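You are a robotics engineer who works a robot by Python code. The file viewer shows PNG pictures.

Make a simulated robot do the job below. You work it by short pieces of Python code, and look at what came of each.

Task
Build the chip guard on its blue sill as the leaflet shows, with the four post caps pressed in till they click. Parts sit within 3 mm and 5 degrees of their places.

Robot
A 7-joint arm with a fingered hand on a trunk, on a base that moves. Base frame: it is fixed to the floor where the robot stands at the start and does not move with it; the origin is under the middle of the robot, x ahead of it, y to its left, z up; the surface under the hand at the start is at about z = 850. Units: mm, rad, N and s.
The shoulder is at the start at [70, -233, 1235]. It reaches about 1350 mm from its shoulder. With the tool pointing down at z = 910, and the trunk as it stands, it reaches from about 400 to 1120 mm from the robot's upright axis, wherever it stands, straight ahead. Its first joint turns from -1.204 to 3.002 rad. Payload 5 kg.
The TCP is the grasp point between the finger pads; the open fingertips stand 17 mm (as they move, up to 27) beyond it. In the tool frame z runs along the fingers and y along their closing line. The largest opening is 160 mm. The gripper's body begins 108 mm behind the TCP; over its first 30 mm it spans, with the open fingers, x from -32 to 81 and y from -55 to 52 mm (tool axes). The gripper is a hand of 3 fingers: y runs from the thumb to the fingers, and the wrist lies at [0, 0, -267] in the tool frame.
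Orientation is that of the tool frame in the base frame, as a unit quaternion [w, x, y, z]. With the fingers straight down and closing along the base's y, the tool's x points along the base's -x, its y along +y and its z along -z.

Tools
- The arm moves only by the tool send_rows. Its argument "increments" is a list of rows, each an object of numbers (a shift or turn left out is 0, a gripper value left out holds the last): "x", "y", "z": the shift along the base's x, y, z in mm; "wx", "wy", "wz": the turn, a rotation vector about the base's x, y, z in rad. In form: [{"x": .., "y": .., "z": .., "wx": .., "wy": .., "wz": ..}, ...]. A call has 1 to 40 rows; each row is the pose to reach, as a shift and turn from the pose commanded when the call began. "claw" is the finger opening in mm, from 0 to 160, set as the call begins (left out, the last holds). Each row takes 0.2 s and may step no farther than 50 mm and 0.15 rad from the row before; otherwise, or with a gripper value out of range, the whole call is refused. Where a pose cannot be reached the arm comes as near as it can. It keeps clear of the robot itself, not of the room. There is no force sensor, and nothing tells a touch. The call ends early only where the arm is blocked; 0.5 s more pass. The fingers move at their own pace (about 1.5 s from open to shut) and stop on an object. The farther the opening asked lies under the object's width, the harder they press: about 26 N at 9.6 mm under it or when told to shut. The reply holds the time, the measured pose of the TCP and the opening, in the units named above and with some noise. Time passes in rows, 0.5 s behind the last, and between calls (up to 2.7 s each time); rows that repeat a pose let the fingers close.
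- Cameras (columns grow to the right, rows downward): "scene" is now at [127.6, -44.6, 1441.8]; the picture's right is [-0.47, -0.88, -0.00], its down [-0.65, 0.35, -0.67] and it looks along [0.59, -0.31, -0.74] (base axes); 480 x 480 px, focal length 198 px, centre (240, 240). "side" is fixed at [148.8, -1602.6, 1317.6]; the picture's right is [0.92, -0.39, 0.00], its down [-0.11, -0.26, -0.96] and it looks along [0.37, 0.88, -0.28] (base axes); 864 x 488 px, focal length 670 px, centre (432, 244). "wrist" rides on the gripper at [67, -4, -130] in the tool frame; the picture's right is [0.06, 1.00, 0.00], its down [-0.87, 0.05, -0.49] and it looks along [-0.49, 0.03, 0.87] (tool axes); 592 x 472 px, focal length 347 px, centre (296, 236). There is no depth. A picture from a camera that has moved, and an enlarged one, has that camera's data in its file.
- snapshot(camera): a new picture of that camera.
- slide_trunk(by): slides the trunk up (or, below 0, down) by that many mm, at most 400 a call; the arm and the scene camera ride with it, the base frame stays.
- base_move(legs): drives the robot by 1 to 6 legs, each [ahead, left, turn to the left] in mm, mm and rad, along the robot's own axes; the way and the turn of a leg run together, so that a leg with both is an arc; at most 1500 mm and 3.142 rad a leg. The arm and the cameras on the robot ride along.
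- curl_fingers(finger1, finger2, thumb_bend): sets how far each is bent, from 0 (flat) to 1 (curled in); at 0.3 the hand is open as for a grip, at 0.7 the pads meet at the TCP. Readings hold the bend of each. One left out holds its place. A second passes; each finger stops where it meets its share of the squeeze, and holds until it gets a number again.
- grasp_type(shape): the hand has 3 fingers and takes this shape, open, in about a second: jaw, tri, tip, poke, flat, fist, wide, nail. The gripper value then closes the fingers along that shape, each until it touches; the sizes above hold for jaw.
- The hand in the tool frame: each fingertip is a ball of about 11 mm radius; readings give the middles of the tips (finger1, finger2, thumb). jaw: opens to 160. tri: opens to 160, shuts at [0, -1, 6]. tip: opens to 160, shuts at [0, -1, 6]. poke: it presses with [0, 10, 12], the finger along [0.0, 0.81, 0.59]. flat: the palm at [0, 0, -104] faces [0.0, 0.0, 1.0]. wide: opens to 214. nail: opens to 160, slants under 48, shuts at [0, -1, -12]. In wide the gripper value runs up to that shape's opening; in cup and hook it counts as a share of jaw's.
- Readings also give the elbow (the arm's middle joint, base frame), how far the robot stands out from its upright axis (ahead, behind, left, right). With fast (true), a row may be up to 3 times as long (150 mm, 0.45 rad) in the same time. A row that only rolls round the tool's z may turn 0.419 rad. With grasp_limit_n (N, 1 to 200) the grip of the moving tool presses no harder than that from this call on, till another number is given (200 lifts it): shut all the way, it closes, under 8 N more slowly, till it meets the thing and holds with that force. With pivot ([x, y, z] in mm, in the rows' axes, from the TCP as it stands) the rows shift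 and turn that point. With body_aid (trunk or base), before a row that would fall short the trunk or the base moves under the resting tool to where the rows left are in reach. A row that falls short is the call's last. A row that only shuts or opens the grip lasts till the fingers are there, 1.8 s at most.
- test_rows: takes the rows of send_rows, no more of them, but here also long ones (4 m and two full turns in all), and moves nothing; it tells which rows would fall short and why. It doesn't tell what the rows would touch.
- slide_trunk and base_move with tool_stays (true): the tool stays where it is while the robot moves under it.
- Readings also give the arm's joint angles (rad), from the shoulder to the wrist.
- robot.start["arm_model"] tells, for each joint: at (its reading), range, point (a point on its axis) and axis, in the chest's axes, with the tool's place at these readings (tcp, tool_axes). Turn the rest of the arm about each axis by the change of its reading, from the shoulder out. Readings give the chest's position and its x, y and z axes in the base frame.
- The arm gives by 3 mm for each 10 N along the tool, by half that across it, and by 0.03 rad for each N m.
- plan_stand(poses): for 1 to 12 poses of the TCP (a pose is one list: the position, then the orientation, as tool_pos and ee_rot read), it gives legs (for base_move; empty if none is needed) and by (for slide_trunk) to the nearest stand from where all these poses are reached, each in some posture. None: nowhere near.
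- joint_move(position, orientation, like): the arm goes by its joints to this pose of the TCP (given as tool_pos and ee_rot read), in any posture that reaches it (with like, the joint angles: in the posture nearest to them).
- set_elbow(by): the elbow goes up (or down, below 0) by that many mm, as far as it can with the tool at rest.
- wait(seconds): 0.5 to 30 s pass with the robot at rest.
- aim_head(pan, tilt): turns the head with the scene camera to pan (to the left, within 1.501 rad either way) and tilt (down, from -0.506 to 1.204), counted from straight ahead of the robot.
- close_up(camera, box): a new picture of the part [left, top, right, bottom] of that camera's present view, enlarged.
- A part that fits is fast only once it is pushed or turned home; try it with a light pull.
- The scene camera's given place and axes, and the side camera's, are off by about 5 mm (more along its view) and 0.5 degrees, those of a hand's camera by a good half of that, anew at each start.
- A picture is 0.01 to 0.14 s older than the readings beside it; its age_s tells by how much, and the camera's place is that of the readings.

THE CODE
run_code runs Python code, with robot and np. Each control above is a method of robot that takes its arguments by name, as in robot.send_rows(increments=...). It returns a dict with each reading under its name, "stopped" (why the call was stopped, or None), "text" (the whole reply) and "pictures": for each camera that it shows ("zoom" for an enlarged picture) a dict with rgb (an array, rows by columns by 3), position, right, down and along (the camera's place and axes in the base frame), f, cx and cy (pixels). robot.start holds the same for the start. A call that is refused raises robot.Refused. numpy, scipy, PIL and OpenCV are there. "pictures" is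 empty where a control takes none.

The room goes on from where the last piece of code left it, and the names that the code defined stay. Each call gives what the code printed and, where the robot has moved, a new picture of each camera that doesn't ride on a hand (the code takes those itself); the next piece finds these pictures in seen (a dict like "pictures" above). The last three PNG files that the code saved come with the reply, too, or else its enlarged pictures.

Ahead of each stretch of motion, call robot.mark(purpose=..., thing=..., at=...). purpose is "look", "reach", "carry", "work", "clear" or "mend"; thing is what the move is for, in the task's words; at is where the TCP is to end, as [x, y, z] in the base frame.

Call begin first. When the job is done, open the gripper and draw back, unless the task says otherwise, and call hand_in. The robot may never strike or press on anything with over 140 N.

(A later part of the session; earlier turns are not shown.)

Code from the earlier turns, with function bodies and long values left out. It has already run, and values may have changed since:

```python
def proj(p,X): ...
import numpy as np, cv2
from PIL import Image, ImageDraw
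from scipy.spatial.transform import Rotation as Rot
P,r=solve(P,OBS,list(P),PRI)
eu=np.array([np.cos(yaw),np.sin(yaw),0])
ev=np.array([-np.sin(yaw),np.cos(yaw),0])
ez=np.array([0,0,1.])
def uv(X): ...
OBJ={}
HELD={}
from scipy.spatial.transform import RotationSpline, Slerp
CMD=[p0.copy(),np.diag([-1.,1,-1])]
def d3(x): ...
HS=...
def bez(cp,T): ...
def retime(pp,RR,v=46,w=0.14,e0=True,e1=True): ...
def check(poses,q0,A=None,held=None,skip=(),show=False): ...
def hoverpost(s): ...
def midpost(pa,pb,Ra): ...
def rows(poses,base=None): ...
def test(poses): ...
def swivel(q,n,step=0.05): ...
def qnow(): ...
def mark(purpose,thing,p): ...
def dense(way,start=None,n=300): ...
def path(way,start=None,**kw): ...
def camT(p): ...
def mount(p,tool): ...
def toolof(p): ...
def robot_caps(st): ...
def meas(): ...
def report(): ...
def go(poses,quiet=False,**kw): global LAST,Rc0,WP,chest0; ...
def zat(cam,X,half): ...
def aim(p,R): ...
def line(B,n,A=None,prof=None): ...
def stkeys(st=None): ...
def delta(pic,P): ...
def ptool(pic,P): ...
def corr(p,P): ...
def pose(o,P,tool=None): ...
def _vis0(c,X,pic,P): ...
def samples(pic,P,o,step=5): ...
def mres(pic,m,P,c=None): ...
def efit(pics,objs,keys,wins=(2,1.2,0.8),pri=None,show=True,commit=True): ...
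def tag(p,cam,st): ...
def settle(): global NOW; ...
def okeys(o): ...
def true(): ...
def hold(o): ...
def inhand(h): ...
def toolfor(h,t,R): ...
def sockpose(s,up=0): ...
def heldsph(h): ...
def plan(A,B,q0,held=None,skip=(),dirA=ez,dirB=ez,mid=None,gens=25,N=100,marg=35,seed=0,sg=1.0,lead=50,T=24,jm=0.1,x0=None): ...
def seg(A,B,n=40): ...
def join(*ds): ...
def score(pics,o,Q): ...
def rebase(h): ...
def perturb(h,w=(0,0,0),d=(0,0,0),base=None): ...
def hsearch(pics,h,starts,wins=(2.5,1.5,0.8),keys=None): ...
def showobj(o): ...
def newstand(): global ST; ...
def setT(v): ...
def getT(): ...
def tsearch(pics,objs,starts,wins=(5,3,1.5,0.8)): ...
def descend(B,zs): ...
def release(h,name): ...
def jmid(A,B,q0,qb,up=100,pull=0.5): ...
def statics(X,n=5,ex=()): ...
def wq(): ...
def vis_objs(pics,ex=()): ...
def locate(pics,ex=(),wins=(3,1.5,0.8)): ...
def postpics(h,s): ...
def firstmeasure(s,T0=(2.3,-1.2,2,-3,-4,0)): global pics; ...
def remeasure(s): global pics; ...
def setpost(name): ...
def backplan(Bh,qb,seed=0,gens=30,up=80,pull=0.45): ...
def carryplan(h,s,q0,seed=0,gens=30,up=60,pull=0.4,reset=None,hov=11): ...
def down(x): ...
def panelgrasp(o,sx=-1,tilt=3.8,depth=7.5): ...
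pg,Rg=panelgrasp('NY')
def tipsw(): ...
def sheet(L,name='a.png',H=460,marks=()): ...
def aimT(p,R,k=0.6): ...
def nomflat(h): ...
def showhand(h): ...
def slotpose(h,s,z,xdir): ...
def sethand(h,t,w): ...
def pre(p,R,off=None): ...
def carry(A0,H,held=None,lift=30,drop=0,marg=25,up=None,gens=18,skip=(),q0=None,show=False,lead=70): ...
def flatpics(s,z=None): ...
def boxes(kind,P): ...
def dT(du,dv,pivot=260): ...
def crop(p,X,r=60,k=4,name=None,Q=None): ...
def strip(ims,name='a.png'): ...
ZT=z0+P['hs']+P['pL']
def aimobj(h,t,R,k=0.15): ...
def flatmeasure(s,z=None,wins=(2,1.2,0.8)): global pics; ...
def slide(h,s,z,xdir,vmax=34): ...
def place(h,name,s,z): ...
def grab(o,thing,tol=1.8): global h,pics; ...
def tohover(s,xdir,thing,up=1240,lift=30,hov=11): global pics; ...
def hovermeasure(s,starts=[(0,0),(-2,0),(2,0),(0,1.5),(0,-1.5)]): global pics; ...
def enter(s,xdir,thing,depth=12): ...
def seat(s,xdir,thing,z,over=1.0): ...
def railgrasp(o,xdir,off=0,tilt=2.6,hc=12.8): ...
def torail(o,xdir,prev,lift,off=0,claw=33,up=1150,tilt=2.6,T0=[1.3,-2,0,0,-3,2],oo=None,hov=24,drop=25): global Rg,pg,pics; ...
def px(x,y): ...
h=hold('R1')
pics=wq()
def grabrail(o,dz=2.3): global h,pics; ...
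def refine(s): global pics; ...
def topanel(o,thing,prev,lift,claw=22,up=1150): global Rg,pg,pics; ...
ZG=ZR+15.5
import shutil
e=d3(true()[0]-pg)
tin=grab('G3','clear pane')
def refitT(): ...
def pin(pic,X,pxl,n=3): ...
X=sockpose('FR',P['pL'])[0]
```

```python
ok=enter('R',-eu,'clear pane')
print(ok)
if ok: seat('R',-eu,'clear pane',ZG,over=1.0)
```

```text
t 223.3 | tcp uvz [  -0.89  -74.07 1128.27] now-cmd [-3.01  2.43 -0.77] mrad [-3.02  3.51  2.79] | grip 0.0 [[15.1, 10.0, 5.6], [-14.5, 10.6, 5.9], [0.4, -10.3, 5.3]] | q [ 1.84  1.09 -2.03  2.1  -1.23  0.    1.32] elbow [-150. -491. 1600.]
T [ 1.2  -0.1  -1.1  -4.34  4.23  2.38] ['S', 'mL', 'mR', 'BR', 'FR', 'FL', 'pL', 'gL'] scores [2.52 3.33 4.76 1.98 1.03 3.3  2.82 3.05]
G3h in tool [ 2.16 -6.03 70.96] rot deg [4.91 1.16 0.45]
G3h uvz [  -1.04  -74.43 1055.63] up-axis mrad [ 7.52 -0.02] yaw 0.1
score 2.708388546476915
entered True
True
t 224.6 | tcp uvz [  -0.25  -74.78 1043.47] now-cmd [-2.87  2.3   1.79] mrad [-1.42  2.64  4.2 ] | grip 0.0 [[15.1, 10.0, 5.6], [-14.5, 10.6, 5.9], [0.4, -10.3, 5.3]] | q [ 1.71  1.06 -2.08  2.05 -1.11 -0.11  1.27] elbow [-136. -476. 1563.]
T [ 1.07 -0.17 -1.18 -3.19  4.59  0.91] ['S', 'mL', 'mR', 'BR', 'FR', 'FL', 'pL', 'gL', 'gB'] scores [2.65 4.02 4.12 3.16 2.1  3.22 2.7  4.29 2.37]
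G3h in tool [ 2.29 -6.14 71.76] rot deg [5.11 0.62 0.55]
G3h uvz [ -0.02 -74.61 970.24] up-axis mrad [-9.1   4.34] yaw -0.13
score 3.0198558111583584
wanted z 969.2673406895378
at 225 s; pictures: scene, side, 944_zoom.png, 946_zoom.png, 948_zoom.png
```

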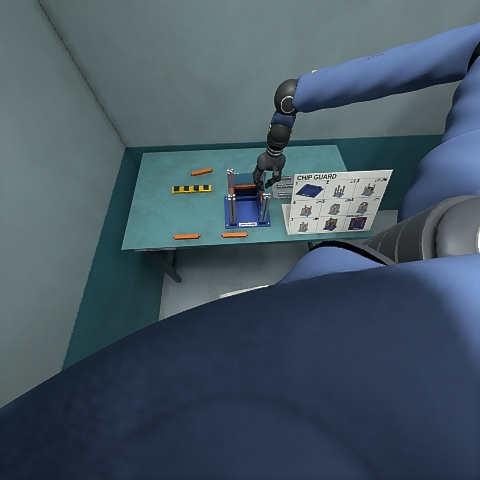

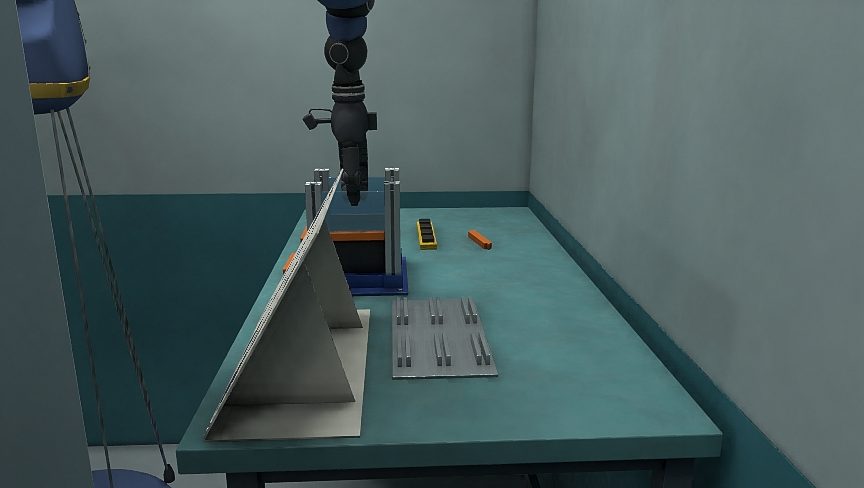

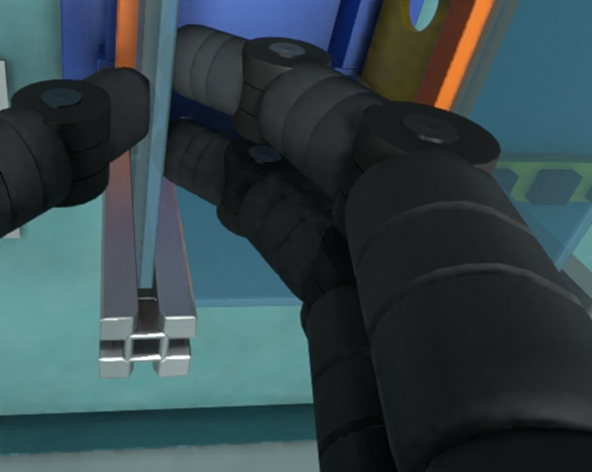

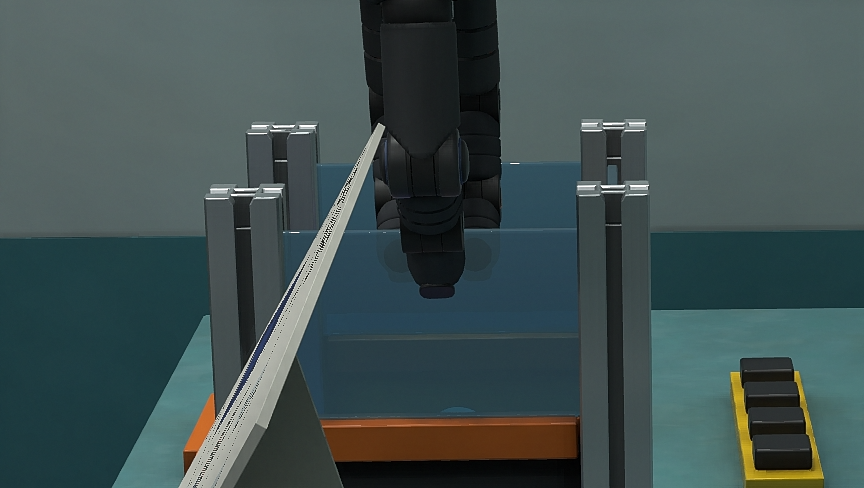

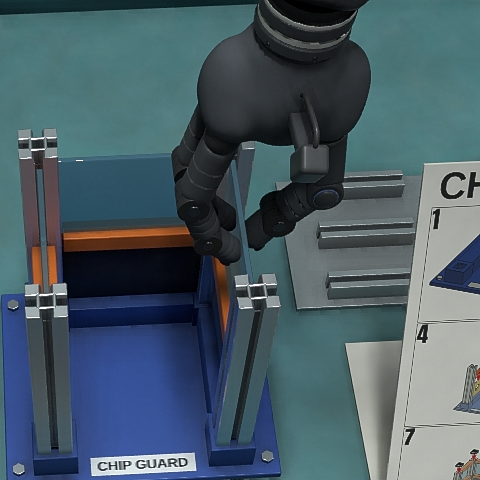

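```python
import inspect
place(h,'gR','R',ZG)
print(HS)
tp,tR=true()
a=zat('side',tp+ez*110,100);b=zat('scene',tp+ez*100,60)
strip([Image.fromarray(a['rgb']),Image.fromarray(b['rgb'])])
for o in['R2','R5','R6']: print(o,uv(pose(o,P)[0]),P[o+'_yaw']-P['S_yaw'])
```

```text
[[   0.   38.    8.   20.]
 [   0.  -38.    8.   18.]
 [   0.   52.  -45.   32.]
 [   0.  -52.  -45.   24.]
 [   0.    0. -135.   58.]
 [   0.    0. -195.   45.]
 [   0.    0. -265.   55.]
 [  70.    0. -140.   24.]]
R2 [-147.64   70.46  850.85] 88.38415129608705
R5 [-142.86  309.69  850.85] 89.90374179165703
R6 [289.88 245.81 850.85] 103.08281954013732
at 225 s; pictures: a.png
```

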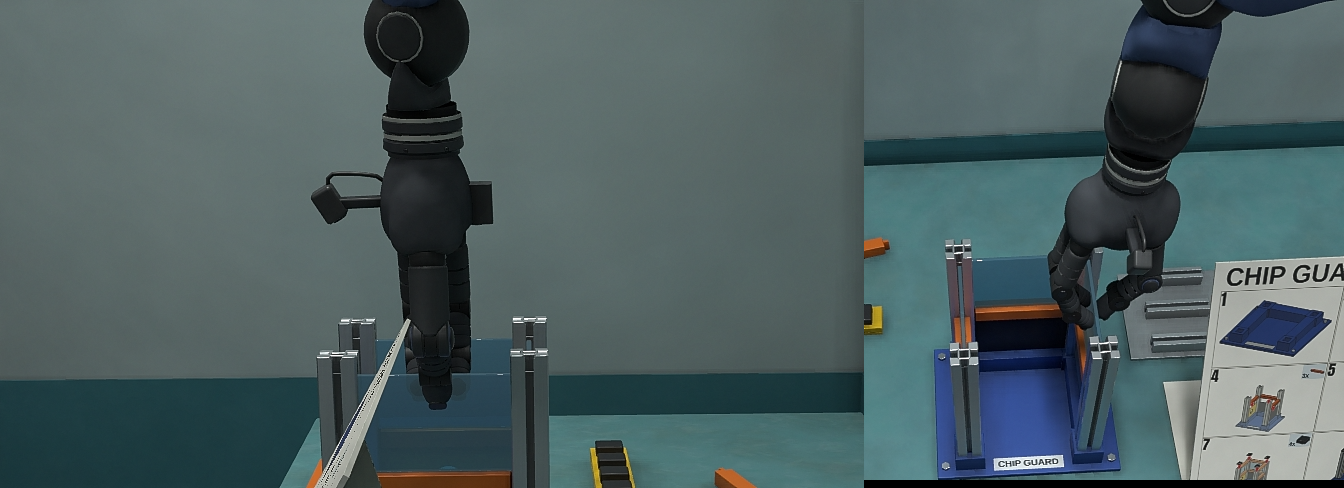

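```python
o='R2'
pg,Rg=railgrasp(o,-ev,32,1.3)
Bh=pre(pg+ez*24-ev*8,Rg,off=-1.8*eu-0.3*ev)
Bh2=(Bh[0]-ev*14-eu*8+ez*150,Bh[1])
A0=tuple(CMD);A=(A0[0]+ez*42,A0[1]);q0=qnow()
sl=Slerp([0,1],Rot.from_matrix([A[1],Bh[1]]));mid=[(np.r_[(A[0]+(Bh2[0]-A[0])*s)[:2],1125],sl(s).as_matrix()) for s in(0.25,0.75)]
dn=plan(A,Bh2,q0,None,skip=(),gens=18,lead=40,marg=24,mid=mid,sg=0,jm=0,N=72,T=20)
pl=retime(*join(seg(A0,A),dn,seg(Bh2,Bh)));check(pl,q0,A0)
for p,R in pl: print(uv(p).round(),d3(R[:,0]).round(2),d3(R[:,2]).round(2))
print(uv(pg))
```

```text
rows 19 ikerr 0.0 jmargin [1.16 1.13 0.38 0.22 0.27 1.66 1.71] arm clr 138 hand -13 body 323 held  qend [ 1.49  0.73 -2.18  2.09 -1.   -0.35  0.07]
[   3.  -77. 1057.] [-1.   -0.   -0.03] [ 0.03  0.09 -1.  ]
[   2.  -77. 1087.] [-1.   -0.01 -0.03] [ 0.03  0.09 -1.  ]
[ -13.  -62. 1099.] [-0.99 -0.14 -0.03] [ 0.02  0.09 -1.  ]
[ -22.  -51. 1101.] [-0.96 -0.27 -0.03] [ 0.01  0.08 -1.  ]
[ -29.  -43. 1102.] [-0.92 -0.39 -0.03] [ 0.    0.08 -1.  ]
[ -36.  -36. 1103.] [-0.86 -0.51 -0.03] [-0.01  0.07 -1.  ]
[ -42.  -30. 1102.] [-0.79 -0.62 -0.03] [-0.01  0.06 -1.  ]
[ -49.  -24. 1100.] [-0.7  -0.72 -0.03] [-0.02  0.05 -1.  ]
[ -58.  -19. 1097.] [-0.6  -0.8  -0.02] [-0.02  0.04 -1.  ]
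[ -69.  -13. 1093.] [-0.49 -0.87 -0.02] [-0.02  0.04 -1.  ]
[ -83.   -7. 1087.] [-0.37 -0.93 -0.01] [-0.03  0.03 -1.  ]
[-102.   -0. 1078.] [-0.24 -0.97 -0.01] [-0.03  0.02 -1.  ]
[-129.    9. 1064.] [-0.11 -0.99 -0.  ] [-0.02  0.01 -1.  ]
[-155.   18. 1035.] [-0.03 -1.   -0.  ] [-0.02  0.   -1.  ]
[-152.   22.  992.] [-0.03 -1.   -0.  ] [-0.02  0.   -1.  ]
[-150.   26.  948.] [-0.03 -1.   -0.  ] [-0.02  0.   -1.  ]
[-148.   28.  918.] [-0.03 -1.   -0.  ] [-0.02  0.   -1.  ]
[-147.   30.  901.] [-0.03 -1.   -0.  ] [-0.02  0.   -1.  ]
[-147.   31.  893.] [-0.03 -1.   -0.  ] [-0.02  0.   -1.  ]
[-148.82   38.48  868.96]
at 225 s; pictures: none, as the robot has not moved
```

```python
mark('clear','clear pane',CMD[0]);go([tuple(CMD)],claw=30,quiet=True)
mark('reach','top rail',pg);go(pl)
pics=wq();setT([0.8,-2,-0.5,0,-5,0]);L=vis_objs(pics)
tsearch(pics,[o]+[x for x in L if OBJ[x]!='pane' and x!=o][:4],[np.zeros(3),eu*2,-eu*2,ev*2,-ev*2]);locate(pics,wins=(1.5,0.8))
print('err',d3(true()[0]-pg))
tp,tR=true()
a=zat('scene',tp+ez*80,50);b=zat('side',tp+ez*80,80)
sheet([pics[0],a,b],H=472)
```

```text
t 230.2 | tcp uvz [-150.67   31.59  894.1 ] now-cmd [-3.65  0.8   1.14] mrad [-0.04 -0.55 -3.06] | grip 29.7 [[14.6, 25.7, 6.3], [-15.7, 26.6, 7.1], [-0.4, -27.1, 5.5]] | q [ 1.48  0.73 -2.18  2.09 -1.   -0.36  0.07] elbow [ -52. -321. 1479.]
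T scores [4.11 4.11 4.03 4.11 4.11] [ 1.27 -1.87 -0.73 -1.57 -2.39  1.18]
T [ 1.29 -1.85 -0.71 -1.61 -2.08  1.17] ['S', 'R2', 'R5'] scores [3.99 3.72 4.62]
err [-0.01 -8.21 24.44]
at 230 s; pictures: scene, side, a.png
```

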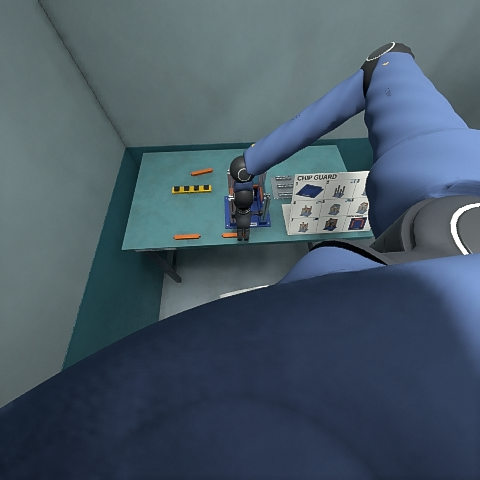

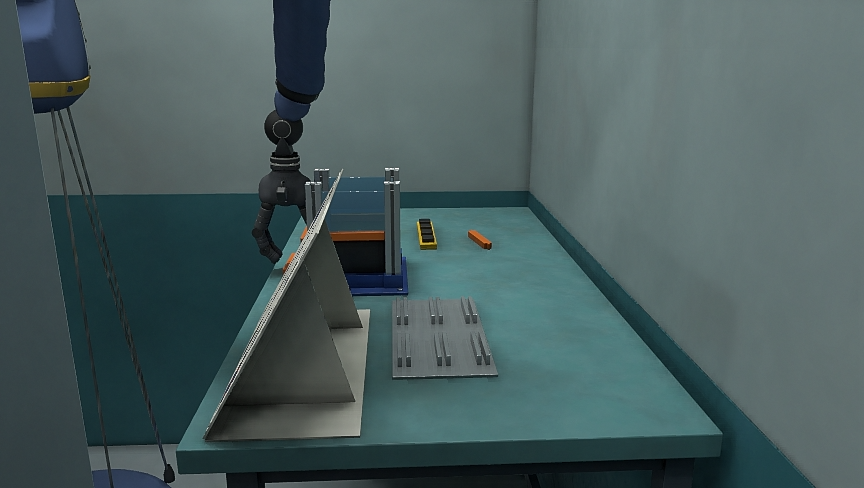

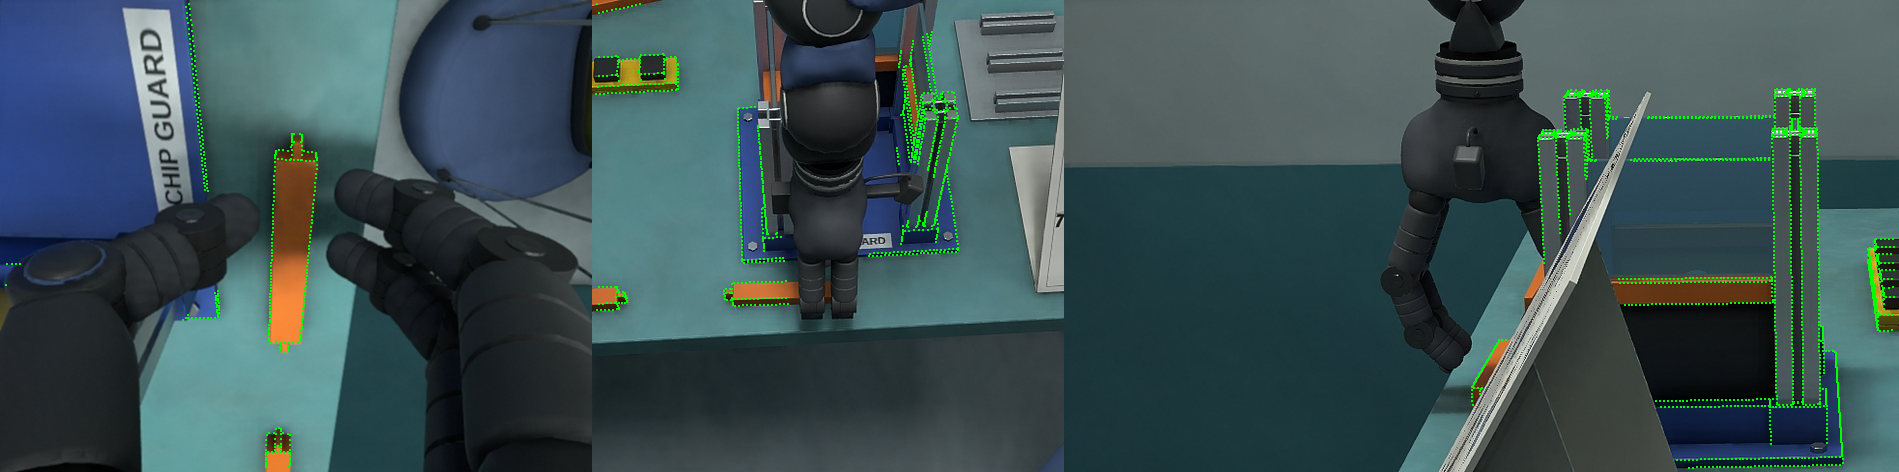

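```python
grabrail('R2',dz=2.0)
tp,tR=true()
a=zat('scene',tp+ez*80,50)
sheet([pics[0],pics[3],a],H=472)
```

```text
t 231.2 | tcp uvz [-149.96   40.02  868.16] now-cmd [-2.71  1.04  1.53] mrad [ 0.14 -5.85 -5.42] | grip 30.1 [[14.6, 25.7, 6.3], [-15.7, 26.6, 7.1], [0.5, -27.0, 3.8]] | q [ 1.45  0.71 -2.19  2.06 -0.97 -0.37  0.06] elbow [ -49. -303. 1462.]
T [ 1.15 -1.86  0.18 -6.18 -3.32  1.24] ['S', 'R2'] scores [3.91 3.69]
err [ 0.56  0.17 -0.62]
t 232.3 | tcp uvz [-150.62   41.91  867.34] now-cmd [-3.37  2.93  0.71] mrad [ 1.55 -8.37 -2.99] | grip 16.6 [[15.2, 16.0, 6.0], [-15.0, 17.0, 5.9], [0.1, -20.5, 4.4]] | q [ 1.45  0.7  -2.19  2.06 -0.97 -0.38  0.06] elbow [ -50. -304. 1463.]
T [ 0.34 -3.32  2.88 -6.96  8.43 -7.27] ['S', 'R5'] scores [2.73 2.1 ]
scores [3.54 3.54 3.53]
R2h in tool [-30.95  -1.65  17.01] rot deg [ 1.38 -0.02 -1.  ]
R2h uvz [-146.98   68.51  854.13] up-axis mrad [-6.93  9.28] yaw -1.31
at 232 s; pictures: scene, side, a.png
```

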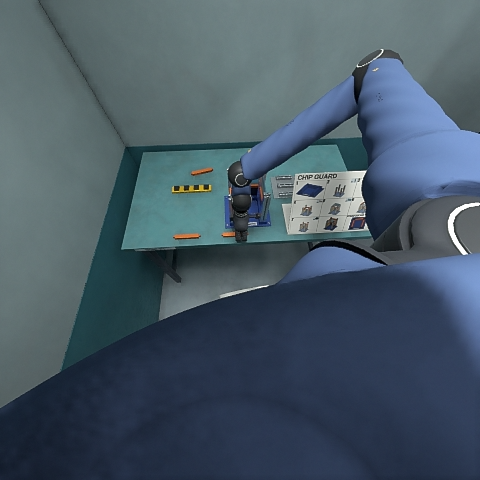

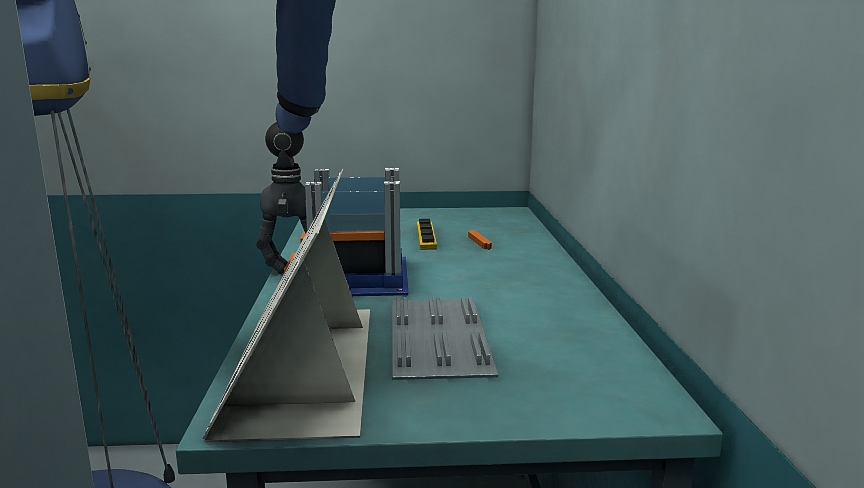

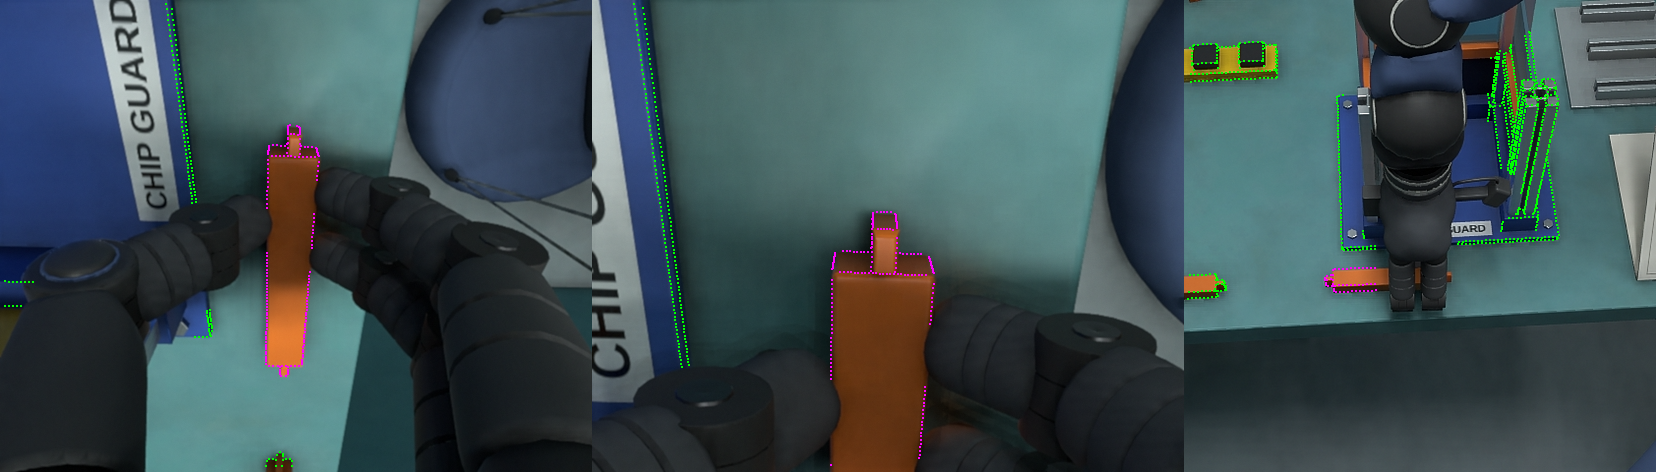

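```python
setT([1.15,-1.86,0.18,-6.18,-3.32,1.24])
H=pre(*toolfor(h,*slotpose(h,'B',ZT+9,-ev)),off=-1.6*eu+1.2*ev+0.3*ez)
A0=tuple(CMD);q0=qnow()
A1=(A0[0]+ez*40-ev*7-eu*2,A0[1]);A=(A0[0]+ez*165-ev*25-eu*6,A0[1]);Bq=(H[0]+ez*8,H[1])
sl=Slerp([0,1],Rot.from_matrix([A[1],H[1]]));mid=[(np.r_[(A[0]+(Bq[0]-A[0])*s)[:2],1130],sl(s).as_matrix()) for s in(0.15,0.7)]
held=heldsph(h)
dn=plan(A,Bq,q0,held,skip=(),gens=18,lead=60,marg=28,mid=mid,sg=0,jm=0,N=72,T=20)
pl=retime(*join(seg(A0,A1),seg(A1,A),dn,seg(Bq,H)));check(pl,q0,A0,held=held)
for p,R in pl: print(uv(p).round(),d3(R[:,0]).round(2),d3(R[:,2]).round(2))
```

```text
rows 13 ikerr 0.0 jmargin [1.11 1.12 0.38 0.21 0.24 1.66 2.74] arm clr 125 hand -12 body 326 held [10. 36. 48. 49. 48. 31. 29. 29. 42. 33. 21. 13.  5.] qend [ 1.82  0.87 -2.12  1.85 -1.2   0.08 -0.27]
[-148.   36.  882.] [-0.03 -1.   -0.  ] [-0.03  0.   -1.  ]
[-149.   31.  913.] [-0.03 -1.   -0.  ] [-0.03  0.   -1.  ]
[-151.   25.  957.] [-0.03 -1.   -0.  ] [-0.03  0.   -1.  ]
[-152.   18. 1001.] [-0.03 -1.   -0.  ] [-0.03  0.   -1.  ]
[-151.   12. 1045.] [-0.03 -1.   -0.  ] [-0.03  0.   -1.  ]
[-133.    4. 1086.] [-0.03 -1.   -0.  ] [-0.03  0.   -1.  ]
[-102.   -3. 1115.] [-0.02 -1.   -0.  ] [-0.03  0.   -1.  ]
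[ -58.   -6. 1116.] [-0.02 -1.    0.  ] [-0.02  0.   -1.  ]
[ -13.  -12. 1112.] [-0.02 -1.    0.  ] [-0.02  0.   -1.  ]
[  31.  -20. 1111.] [-0.02 -1.    0.  ] [-0.02 -0.   -1.  ]
[  61.  -28. 1109.] [-0.02 -1.    0.  ] [-0.02 -0.   -1.  ]
[  75.  -32. 1101.] [-0.02 -1.    0.  ] [-0.02 -0.   -1.  ]
[  75.  -32. 1093.] [-0.02 -1.    0.  ] [-0.02 -0.   -1.  ]
at 232 s; pictures: none, as the robot has not moved
```

```python
mark('carry','top rail',H[0]);go(pl)
hovermeasure('B',starts=[(0,0),(0,1),(0,-1)])
ex=refine('B')
sheet([pics[1],pics[2],ex],'b.png',H=472)
```

```text
t 235.5 | tcp uvz [  72.15  -32.81 1093.  ] now-cmd [-2.66 -0.7   0.37] mrad [ 2.34 -4.57  2.06] | grip 17.3 [[15.2, 16.0, 6.0], [-15.0, 17.0, 5.9], [0.0, -20.2, 3.6]] | q [ 1.82  0.88 -2.12  1.86 -1.19  0.07 -0.26] elbow [ -87. -392. 1616.]
T scores [2.87 2.87 2.87 2.1  2.86] [ 0.89 -2.   -0.39  3.26 -1.24  2.66]
T [ 0.8  -2.01 -0.35  3.05 -1.49  2.8 ] ['S', 'mR', 'BR', 'BL', 'FR', 'gL', 'gR', 'C2', 'Y'] scores [3.02 2.79 1.24 2.92 2.63 3.09 4.02 3.16 2.51]
scores [3.93 3.93 3.93]
R2h in tool [-31.16  -1.62  16.8 ] rot deg [ 2.69  0.17 -0.73]
R2h uvz [  75.2    -3.2  1076.01] up-axis mrad [-28.13  -1.98] yaw 0.01
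scores [3.67 3.75 3.76 3.75 3.29]
R2h in tool [-31.13  -1.58  16.77] rot deg [ 2.53  0.21 -0.73]
R2h uvz [  75.16   -3.26 1076.04] up-axis mrad [-25.34  -1.52] yaw 0.01
at 236 s; pictures: scene, side, a.png
```

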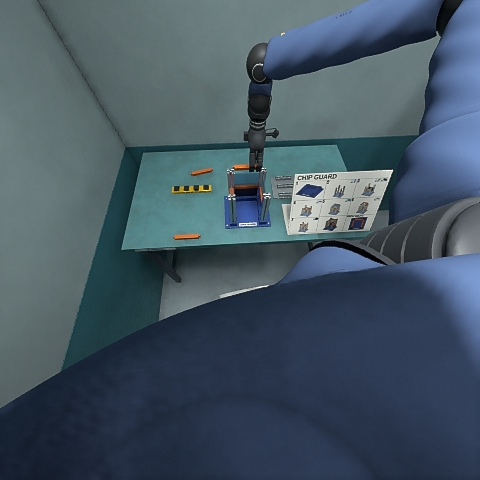

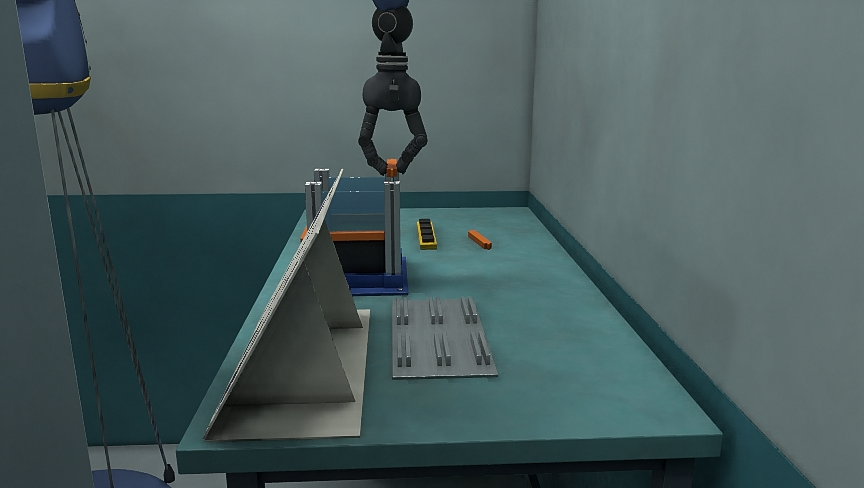

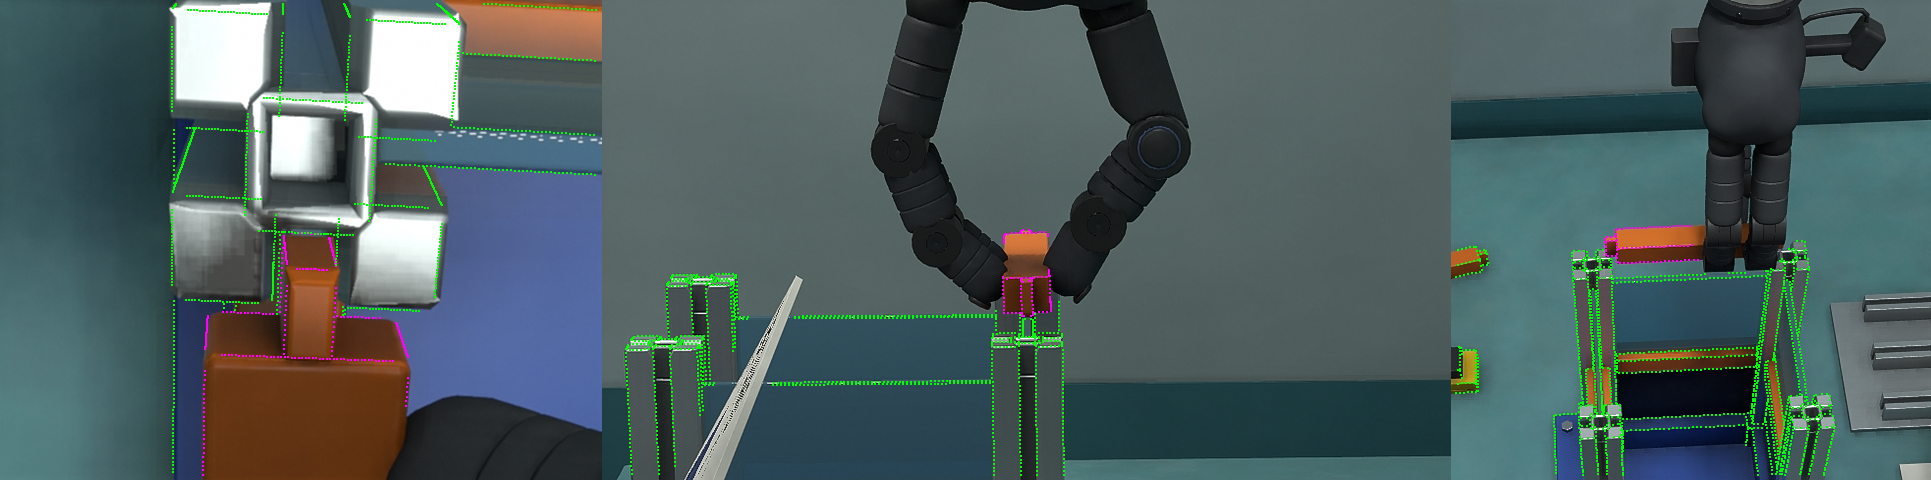

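```python
ZU=ZG+P['gH']
ok=enter('B',-ev,'top rail',depth=8)
if ok: seat('B',-ev,'top rail',ZU,over=0.7)
sheet([pics[1],pics[6],pics[7]],H=480)
```

```text
t 237.1 | tcp uvz [  72.71  -29.77 1075.69] now-cmd [-2.26 -0.71  0.09] mrad [ 6.27 -2.18 -0.1 ] | grip 17.3 [[15.2, 16.0, 6.0], [-15.0, 17.0, 5.9], [0.0, -20.2, 3.6]] | q [ 1.79  0.86 -2.12  1.83 -1.18  0.09 -0.28] elbow [ -81. -387. 1605.]
T [ 1.25 -1.73 -0.63  2.09 -2.27  4.19] ['S', 'mR', 'BR', 'BL', 'FR', 'gL', 'gR', 'C1', 'C2', 'C3', 'Y'] scores [2.6  2.26 1.52 3.08 1.54 3.05 3.84 3.31 3.44 3.71 2.49]
R2h in tool [-30.91  -1.54  16.3 ] rot deg [ 2.48  0.2  -0.67]
R2h uvz [  75.68    0.04 1058.93] up-axis mrad [ 1.78 -3.59] yaw -0.08
score 3.9201581659772446
entered True
t 238.4 | tcp uvz [  71.06  -28.03 1067.95] now-cmd [-3.25  1.01  2.82] mrad [3.09 1.59 0.65] | grip 17.2 [[15.2, 16.0, 6.0], [-15.0, 17.0, 5.9], [0.0, -20.2, 3.6]] | q [ 1.78  0.86 -2.12  1.83 -1.18  0.07 -0.28] elbow [ -76. -381. 1601.]
T [ 1.09 -2.53 -1.73  2.23 -2.85  1.36] ['S', 'mR', 'BR', 'BL', 'FR', 'gL', 'gR', 'C1', 'C2', 'C3', 'Y'] scores [2.39 2.57 2.8  3.26 1.78 2.88 2.95 3.26 3.53 3.29 2.44]
R2h in tool [-31.14  -1.54  15.92] rot deg [ 2.5  -0.45 -0.66]
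R2h uvz [  74.17    0.83 1050.54] up-axis mrad [ 3.03 -8.31] yaw -0.14
score 4.273733018266586
wanted z 1049.0633309968082
at 238 s; pictures: scene, side, a.png
```

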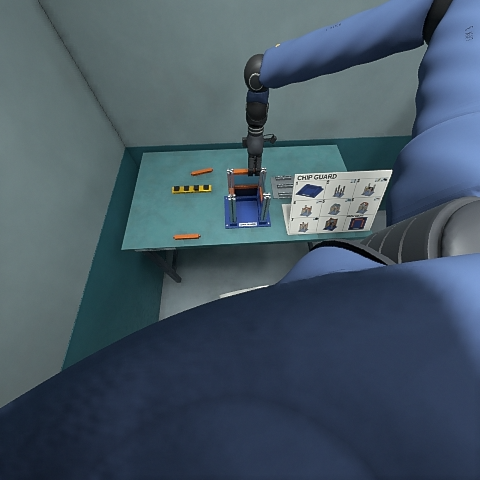

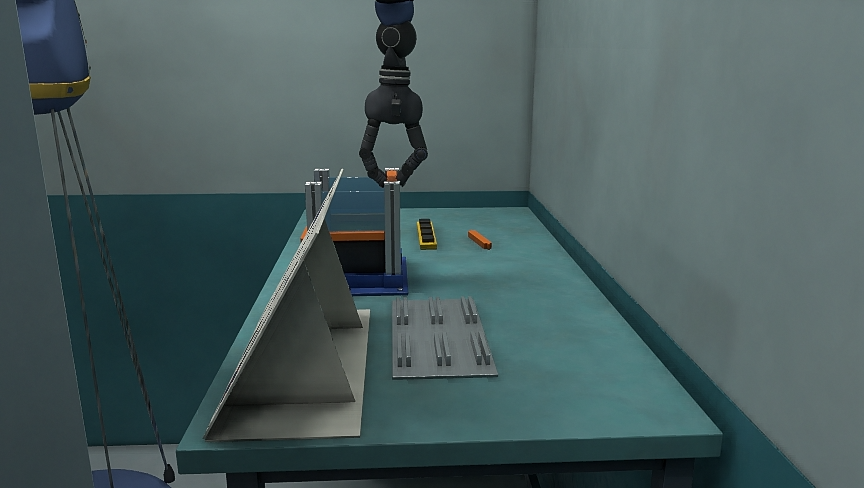

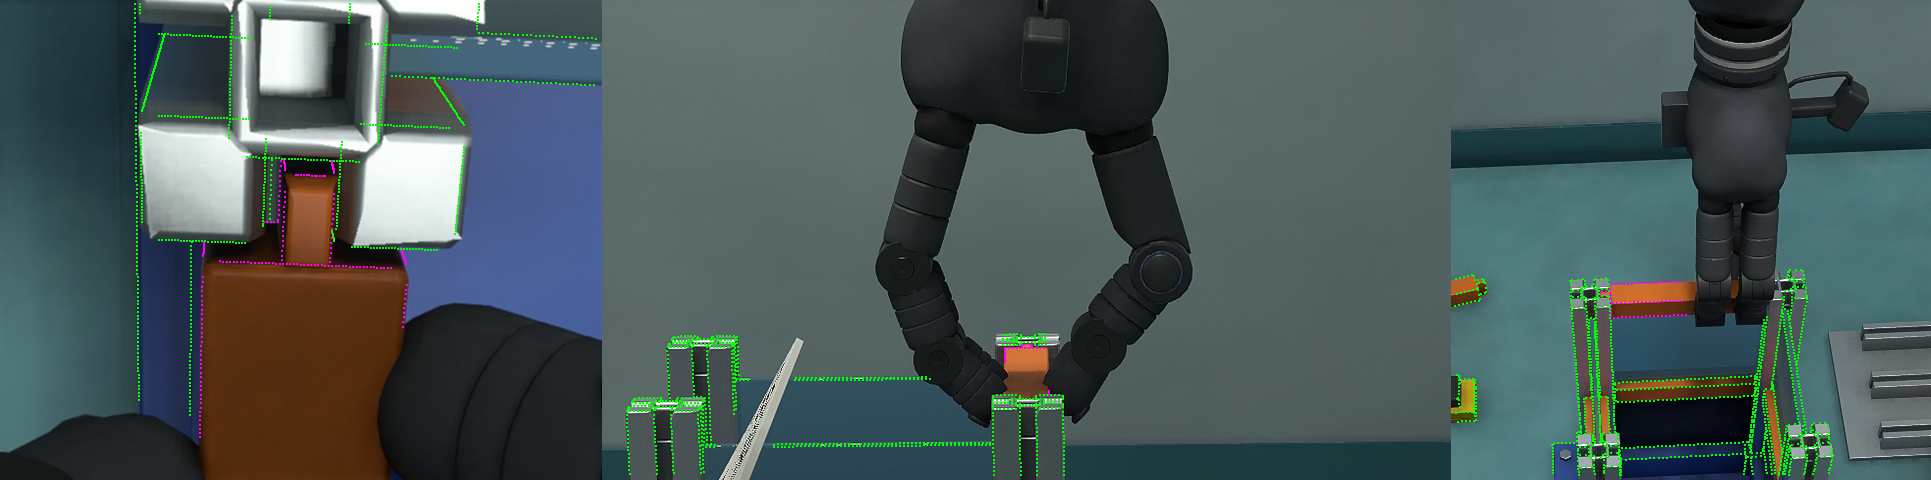

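```python
place(h,'tB','B',ZU+0.6)
o='R6';pg,Rg=railgrasp(o,-ev,0,2.6);Bh=pre(pg+ez*24,Rg,off=-1.8*eu-0.3*ev)
pl=carry(tuple(CMD),Bh,None,lift=30,drop=15,up=1110,marg=28,lead=50,show=True)
print(robot.test_rows(increments=rows(pl))['text'])
```

```text
rows 14 ikerr 0.3 jmargin [1.13 0.44 0.26 0.43 0.23 1.44 2.18] arm clr 198 hand 10 body 400 held  qend [ 1.4   0.04 -2.3   0.47 -1.06  0.57 -0.82]
0 tcp [  74.  -29. 1080.] z [-0.05 -0.01 -1.  ] x [-0.02 -1.    0.01] w [  77.  -22. 1448.] el [ -78. -384. 1609.] clr 324.0 10.0
3 tcp [ 144.   26. 1113.] z [-0.05 -0.01 -1.  ] x [ 0.03 -1.    0.  ] w [ 137.   38. 1480.] el [ -51. -315. 1626.] clr 321.0 27.0
6 tcp [ 214.  108. 1045.] z [-0.05 -0.01 -1.  ] x [ 0.11 -0.99  0.  ] w [ 202.  123. 1411.] el [ -19. -198. 1581.] clr 256.0 49.0
9 tcp [264. 190. 961.] z [-0.04 -0.01 -1.  ] x [ 0.19 -0.98  0.  ] w [ 245.  212. 1324.] el [ -18.  -67. 1508.] clr 213.0 67.0
12 tcp [292. 246. 901.] z [-0.04 -0.01 -1.  ] x [ 0.23 -0.97  0.  ] w [ 259.  281. 1256.] el [ -57.   54. 1427.] clr 199.0 19.0
every row is in reach
fingertips at the last pose, as now bent (base frame): [[867.0, -180.0, 888.0], [869.0, -150.0, 888.0], [904.0, -170.0, 889.0]]
at 238 s; pictures: scene, side
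```

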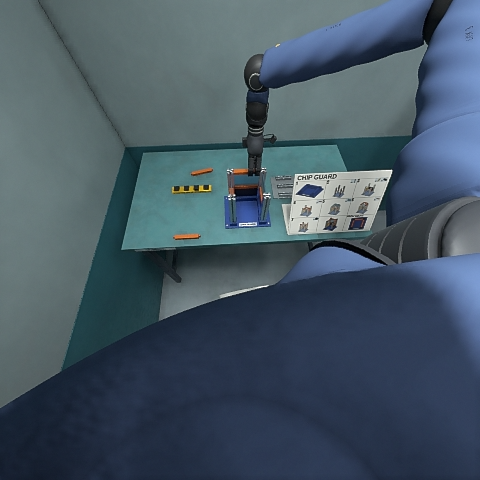

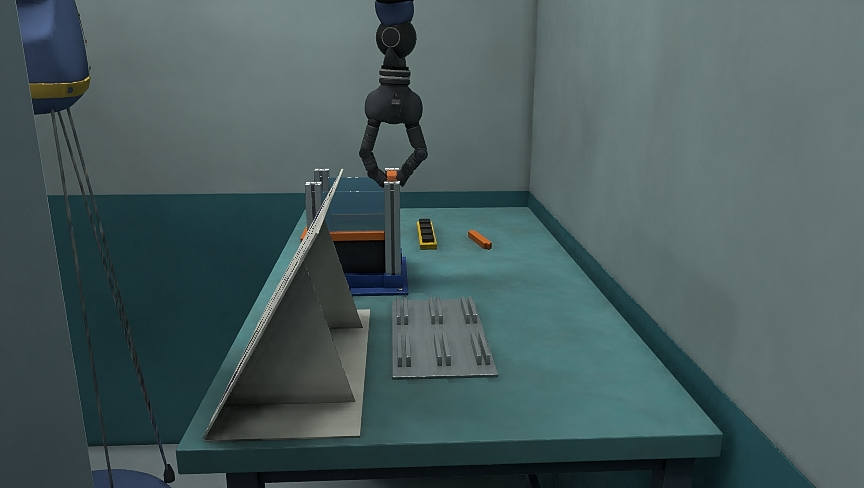

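```python
G=(Bh[0]-ez*28,Bh[1]);tx=robot.test_rows(increments=rows(pl+[G]))['text'];print(tx)
qe=check(pl+[G],qnow(),tuple(CMD))
assert 'every row' in tx and qe[3]>0.2
mark('clear','top rail',CMD[0]);go([tuple(CMD)],claw=31,quiet=True)
mark('reach','top rail',pg);go(pl)
pics=wq();setT([0.8,-2,-0.5,0,-3,0]);L=vis_objs(pics)
tsearch(pics,[o]+[x for x in L if OBJ[x]!='pane' and x!=o][:4],[np.zeros(3),eu*2,-eu*2,ev*2,-ev*2]);locate(pics,wins=(1.5,0.8))
print('err',d3(true()[0]-pg))
tp,tR=true()
a=zat('scene',tp+ez*20,40);b=zat('side',tp+ez*20,41)
sheet([pics[0],a,b],H=472)
```

```text
every row is in reach
fingertips at the last pose, as now bent (base frame): [[867.0, -180.0, 860.0], [869.0, -150.0, 860.0], [904.0, -170.0, 861.0]]
rows 15 ikerr 0.3 jmargin [1.13 0.39 0.19 0.32 0.23 1.36 2.17] arm clr 188 hand -14 body 385 held  qend [ 1.34 -0.01 -2.37  0.35 -1.02  0.65 -0.83]
t 243.0 | tcp uvz [290.11 249.13 893.14] now-cmd [-1.42  3.05  0.18] mrad [ 1.27 -1.72  1.81] | grip 30.9 [[15.2, 26.4, 6.2], [-15.8, 26.0, 6.2], [0.1, -27.0, 5.4]] | q [ 1.39  0.04 -2.28  0.45 -1.06  0.55 -0.84] elbow [ -62.   60. 1417.]
T scores [3.48 3.48 3.48 3.48 3.48] [ 2.27 -3.1  -0.78  1.27  8.1   0.82]
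T [ 2.27 -3.11 -0.49 -0.28  7.74  1.24] ['R6', 'Y'] scores [3.53 4.41]
err [ 3.56  1.18 23.68]
at 243 s; pictures: scene, side, a.png
```

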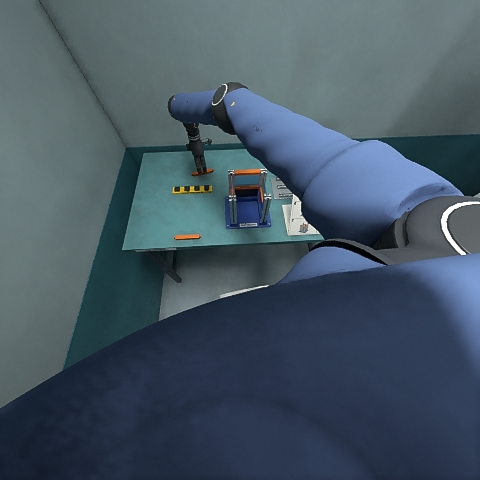

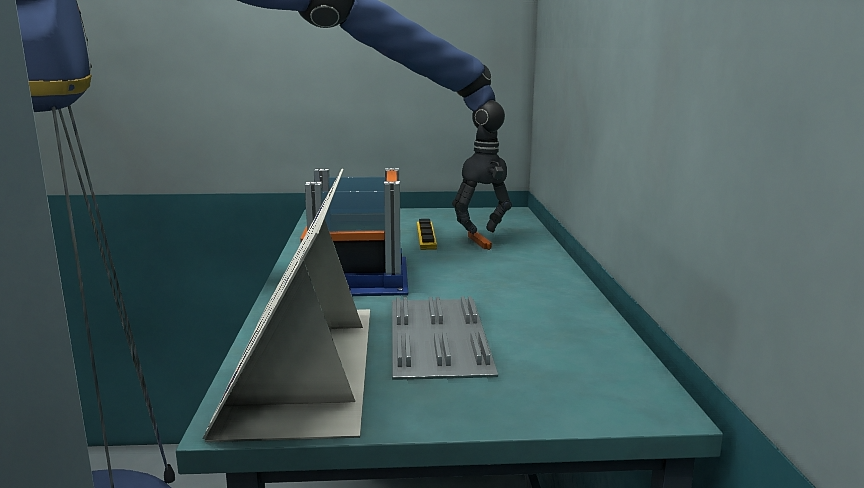

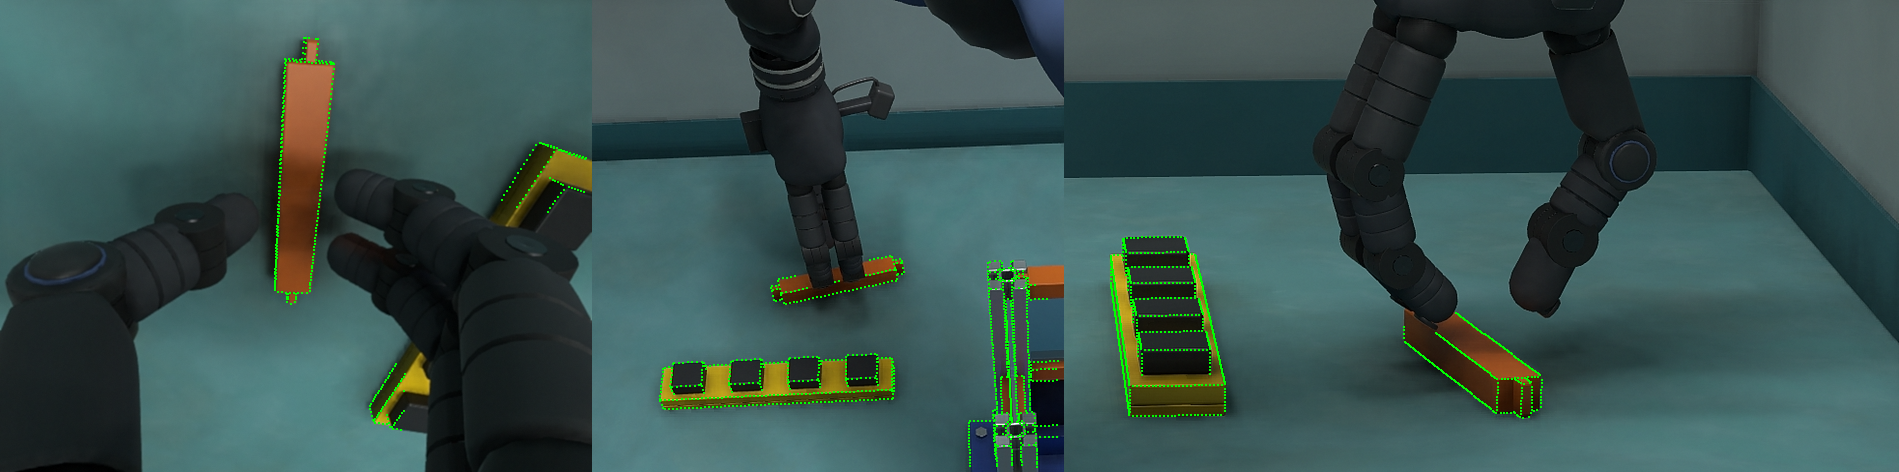

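```python
grabrail('R6',dz=2.0)
tp,tR=true()
b=zat('side',tp+ez*20,41)
sheet([pics[0],pics[3],b],H=472)
```

```text
t 244.1 | tcp uvz [288.09 247.83 869.15] now-cmd [0.03 2.61 1.84] mrad [-0.85  1.46  2.23] | grip 31.0 [[15.2, 26.4, 6.2], [-15.8, 26.0, 6.2], [-0.4, -25.6, 4.8]] | q [ 1.34 -0.   -2.34  0.36 -1.03  0.61 -0.84] elbow [ -82.   79. 1392.]
T [ 3.25 -2.7  -1.34  3.18 10.02  0.17] ['R6', 'Y'] scores [3.63 4.64]
err [ 2.32  0.59 -1.15]
t 245.7 | tcp uvz [289.15 249.43 867.58] now-cmd [1.1  4.21 0.26] mrad [ 1.18 -2.92  1.97] | grip 19.2 [[15.2, 17.9, 5.8], [-15.0, 18.3, 6.1], [-0.6, -18.8, 3.0]] | q [ 1.34  0.   -2.33  0.37 -1.03  0.6  -0.84] elbow [ -77.   74. 1393.]
T [ 2.28 -3.01  0.18 -0.44 -0.19  1.16] ['Y'] scores [4.63]
scores [1.25 1.23 0.84]
R6h in tool [-0.08  1.75 20.12] rot deg [-1.53 -2.96  0.58]
R6h uvz [289.88 246.88 847.72] up-axis mrad [ 72.63 -36.74] yaw 12.38
at 246 s; pictures: scene, side
```

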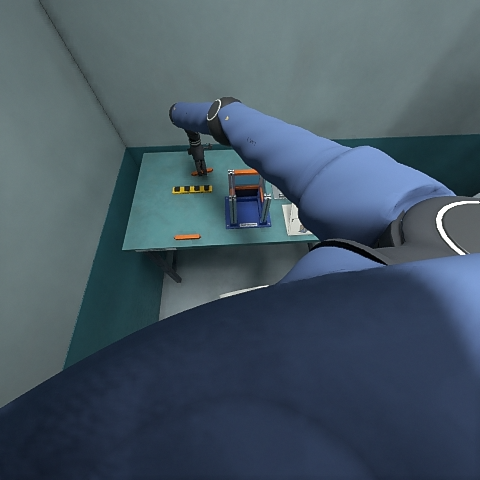

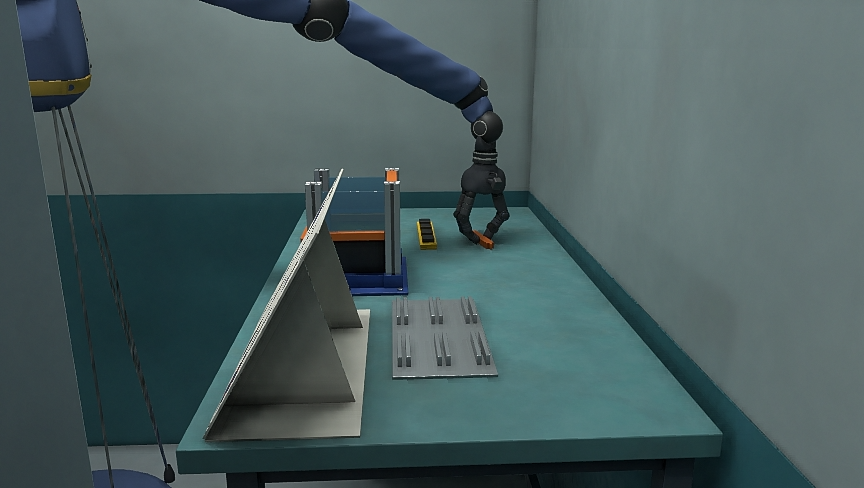

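```python
import os;print(os.getcwd())
setT([3.0,-2.7,-0.6,2,8,0.5])
print(HELD['R6h'],inhand(h))
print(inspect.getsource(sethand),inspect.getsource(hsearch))
sheet([pics[0],pics[3],b],'c.png',H=472)
```

```text
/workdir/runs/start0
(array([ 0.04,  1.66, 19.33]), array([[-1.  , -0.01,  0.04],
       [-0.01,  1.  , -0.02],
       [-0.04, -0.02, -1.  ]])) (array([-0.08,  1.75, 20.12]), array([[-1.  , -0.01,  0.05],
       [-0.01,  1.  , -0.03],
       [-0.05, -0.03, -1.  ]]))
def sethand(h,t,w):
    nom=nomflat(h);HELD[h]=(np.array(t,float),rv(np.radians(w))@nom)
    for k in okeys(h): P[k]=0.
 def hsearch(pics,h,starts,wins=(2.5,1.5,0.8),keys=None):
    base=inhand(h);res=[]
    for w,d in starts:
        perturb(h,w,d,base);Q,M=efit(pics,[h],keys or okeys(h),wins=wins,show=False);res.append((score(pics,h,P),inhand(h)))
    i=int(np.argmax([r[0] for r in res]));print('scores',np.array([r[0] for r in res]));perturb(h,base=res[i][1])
at 246 s; pictures: none, as the robot has not moved
```

```python
sethand(h,[0.5,-0.5,17.0],[2.6,0,-0.5]);b2=zat('side',tp+ez*10,41);a2=zat('scene',tp+ez*10,40)
hsearch(pics,h,[((r,0,0),(x,y,0)) for y in(0,-1.3,1.3) for x in(0,-1.5,1.5) for r in(0,)],wins=(2,1.2,0.8))
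showhand(h);showobj(h)
sheet([pics[0],pics[3],b2],'d1.png',H=472)
```

```text
scores [3.19 3.21 3.31 3.28 3.25 3.33 1.3  1.29 1.29]
R6h in tool [ 1.08 -1.67 15.4 ] rot deg [ 3.26  0.66 -1.77]
R6h uvz [294.08 247.1  851.52] up-axis mrad [-14.31   5.59] yaw 14.84
at 246 s; pictures: none, as the robot has not moved
```

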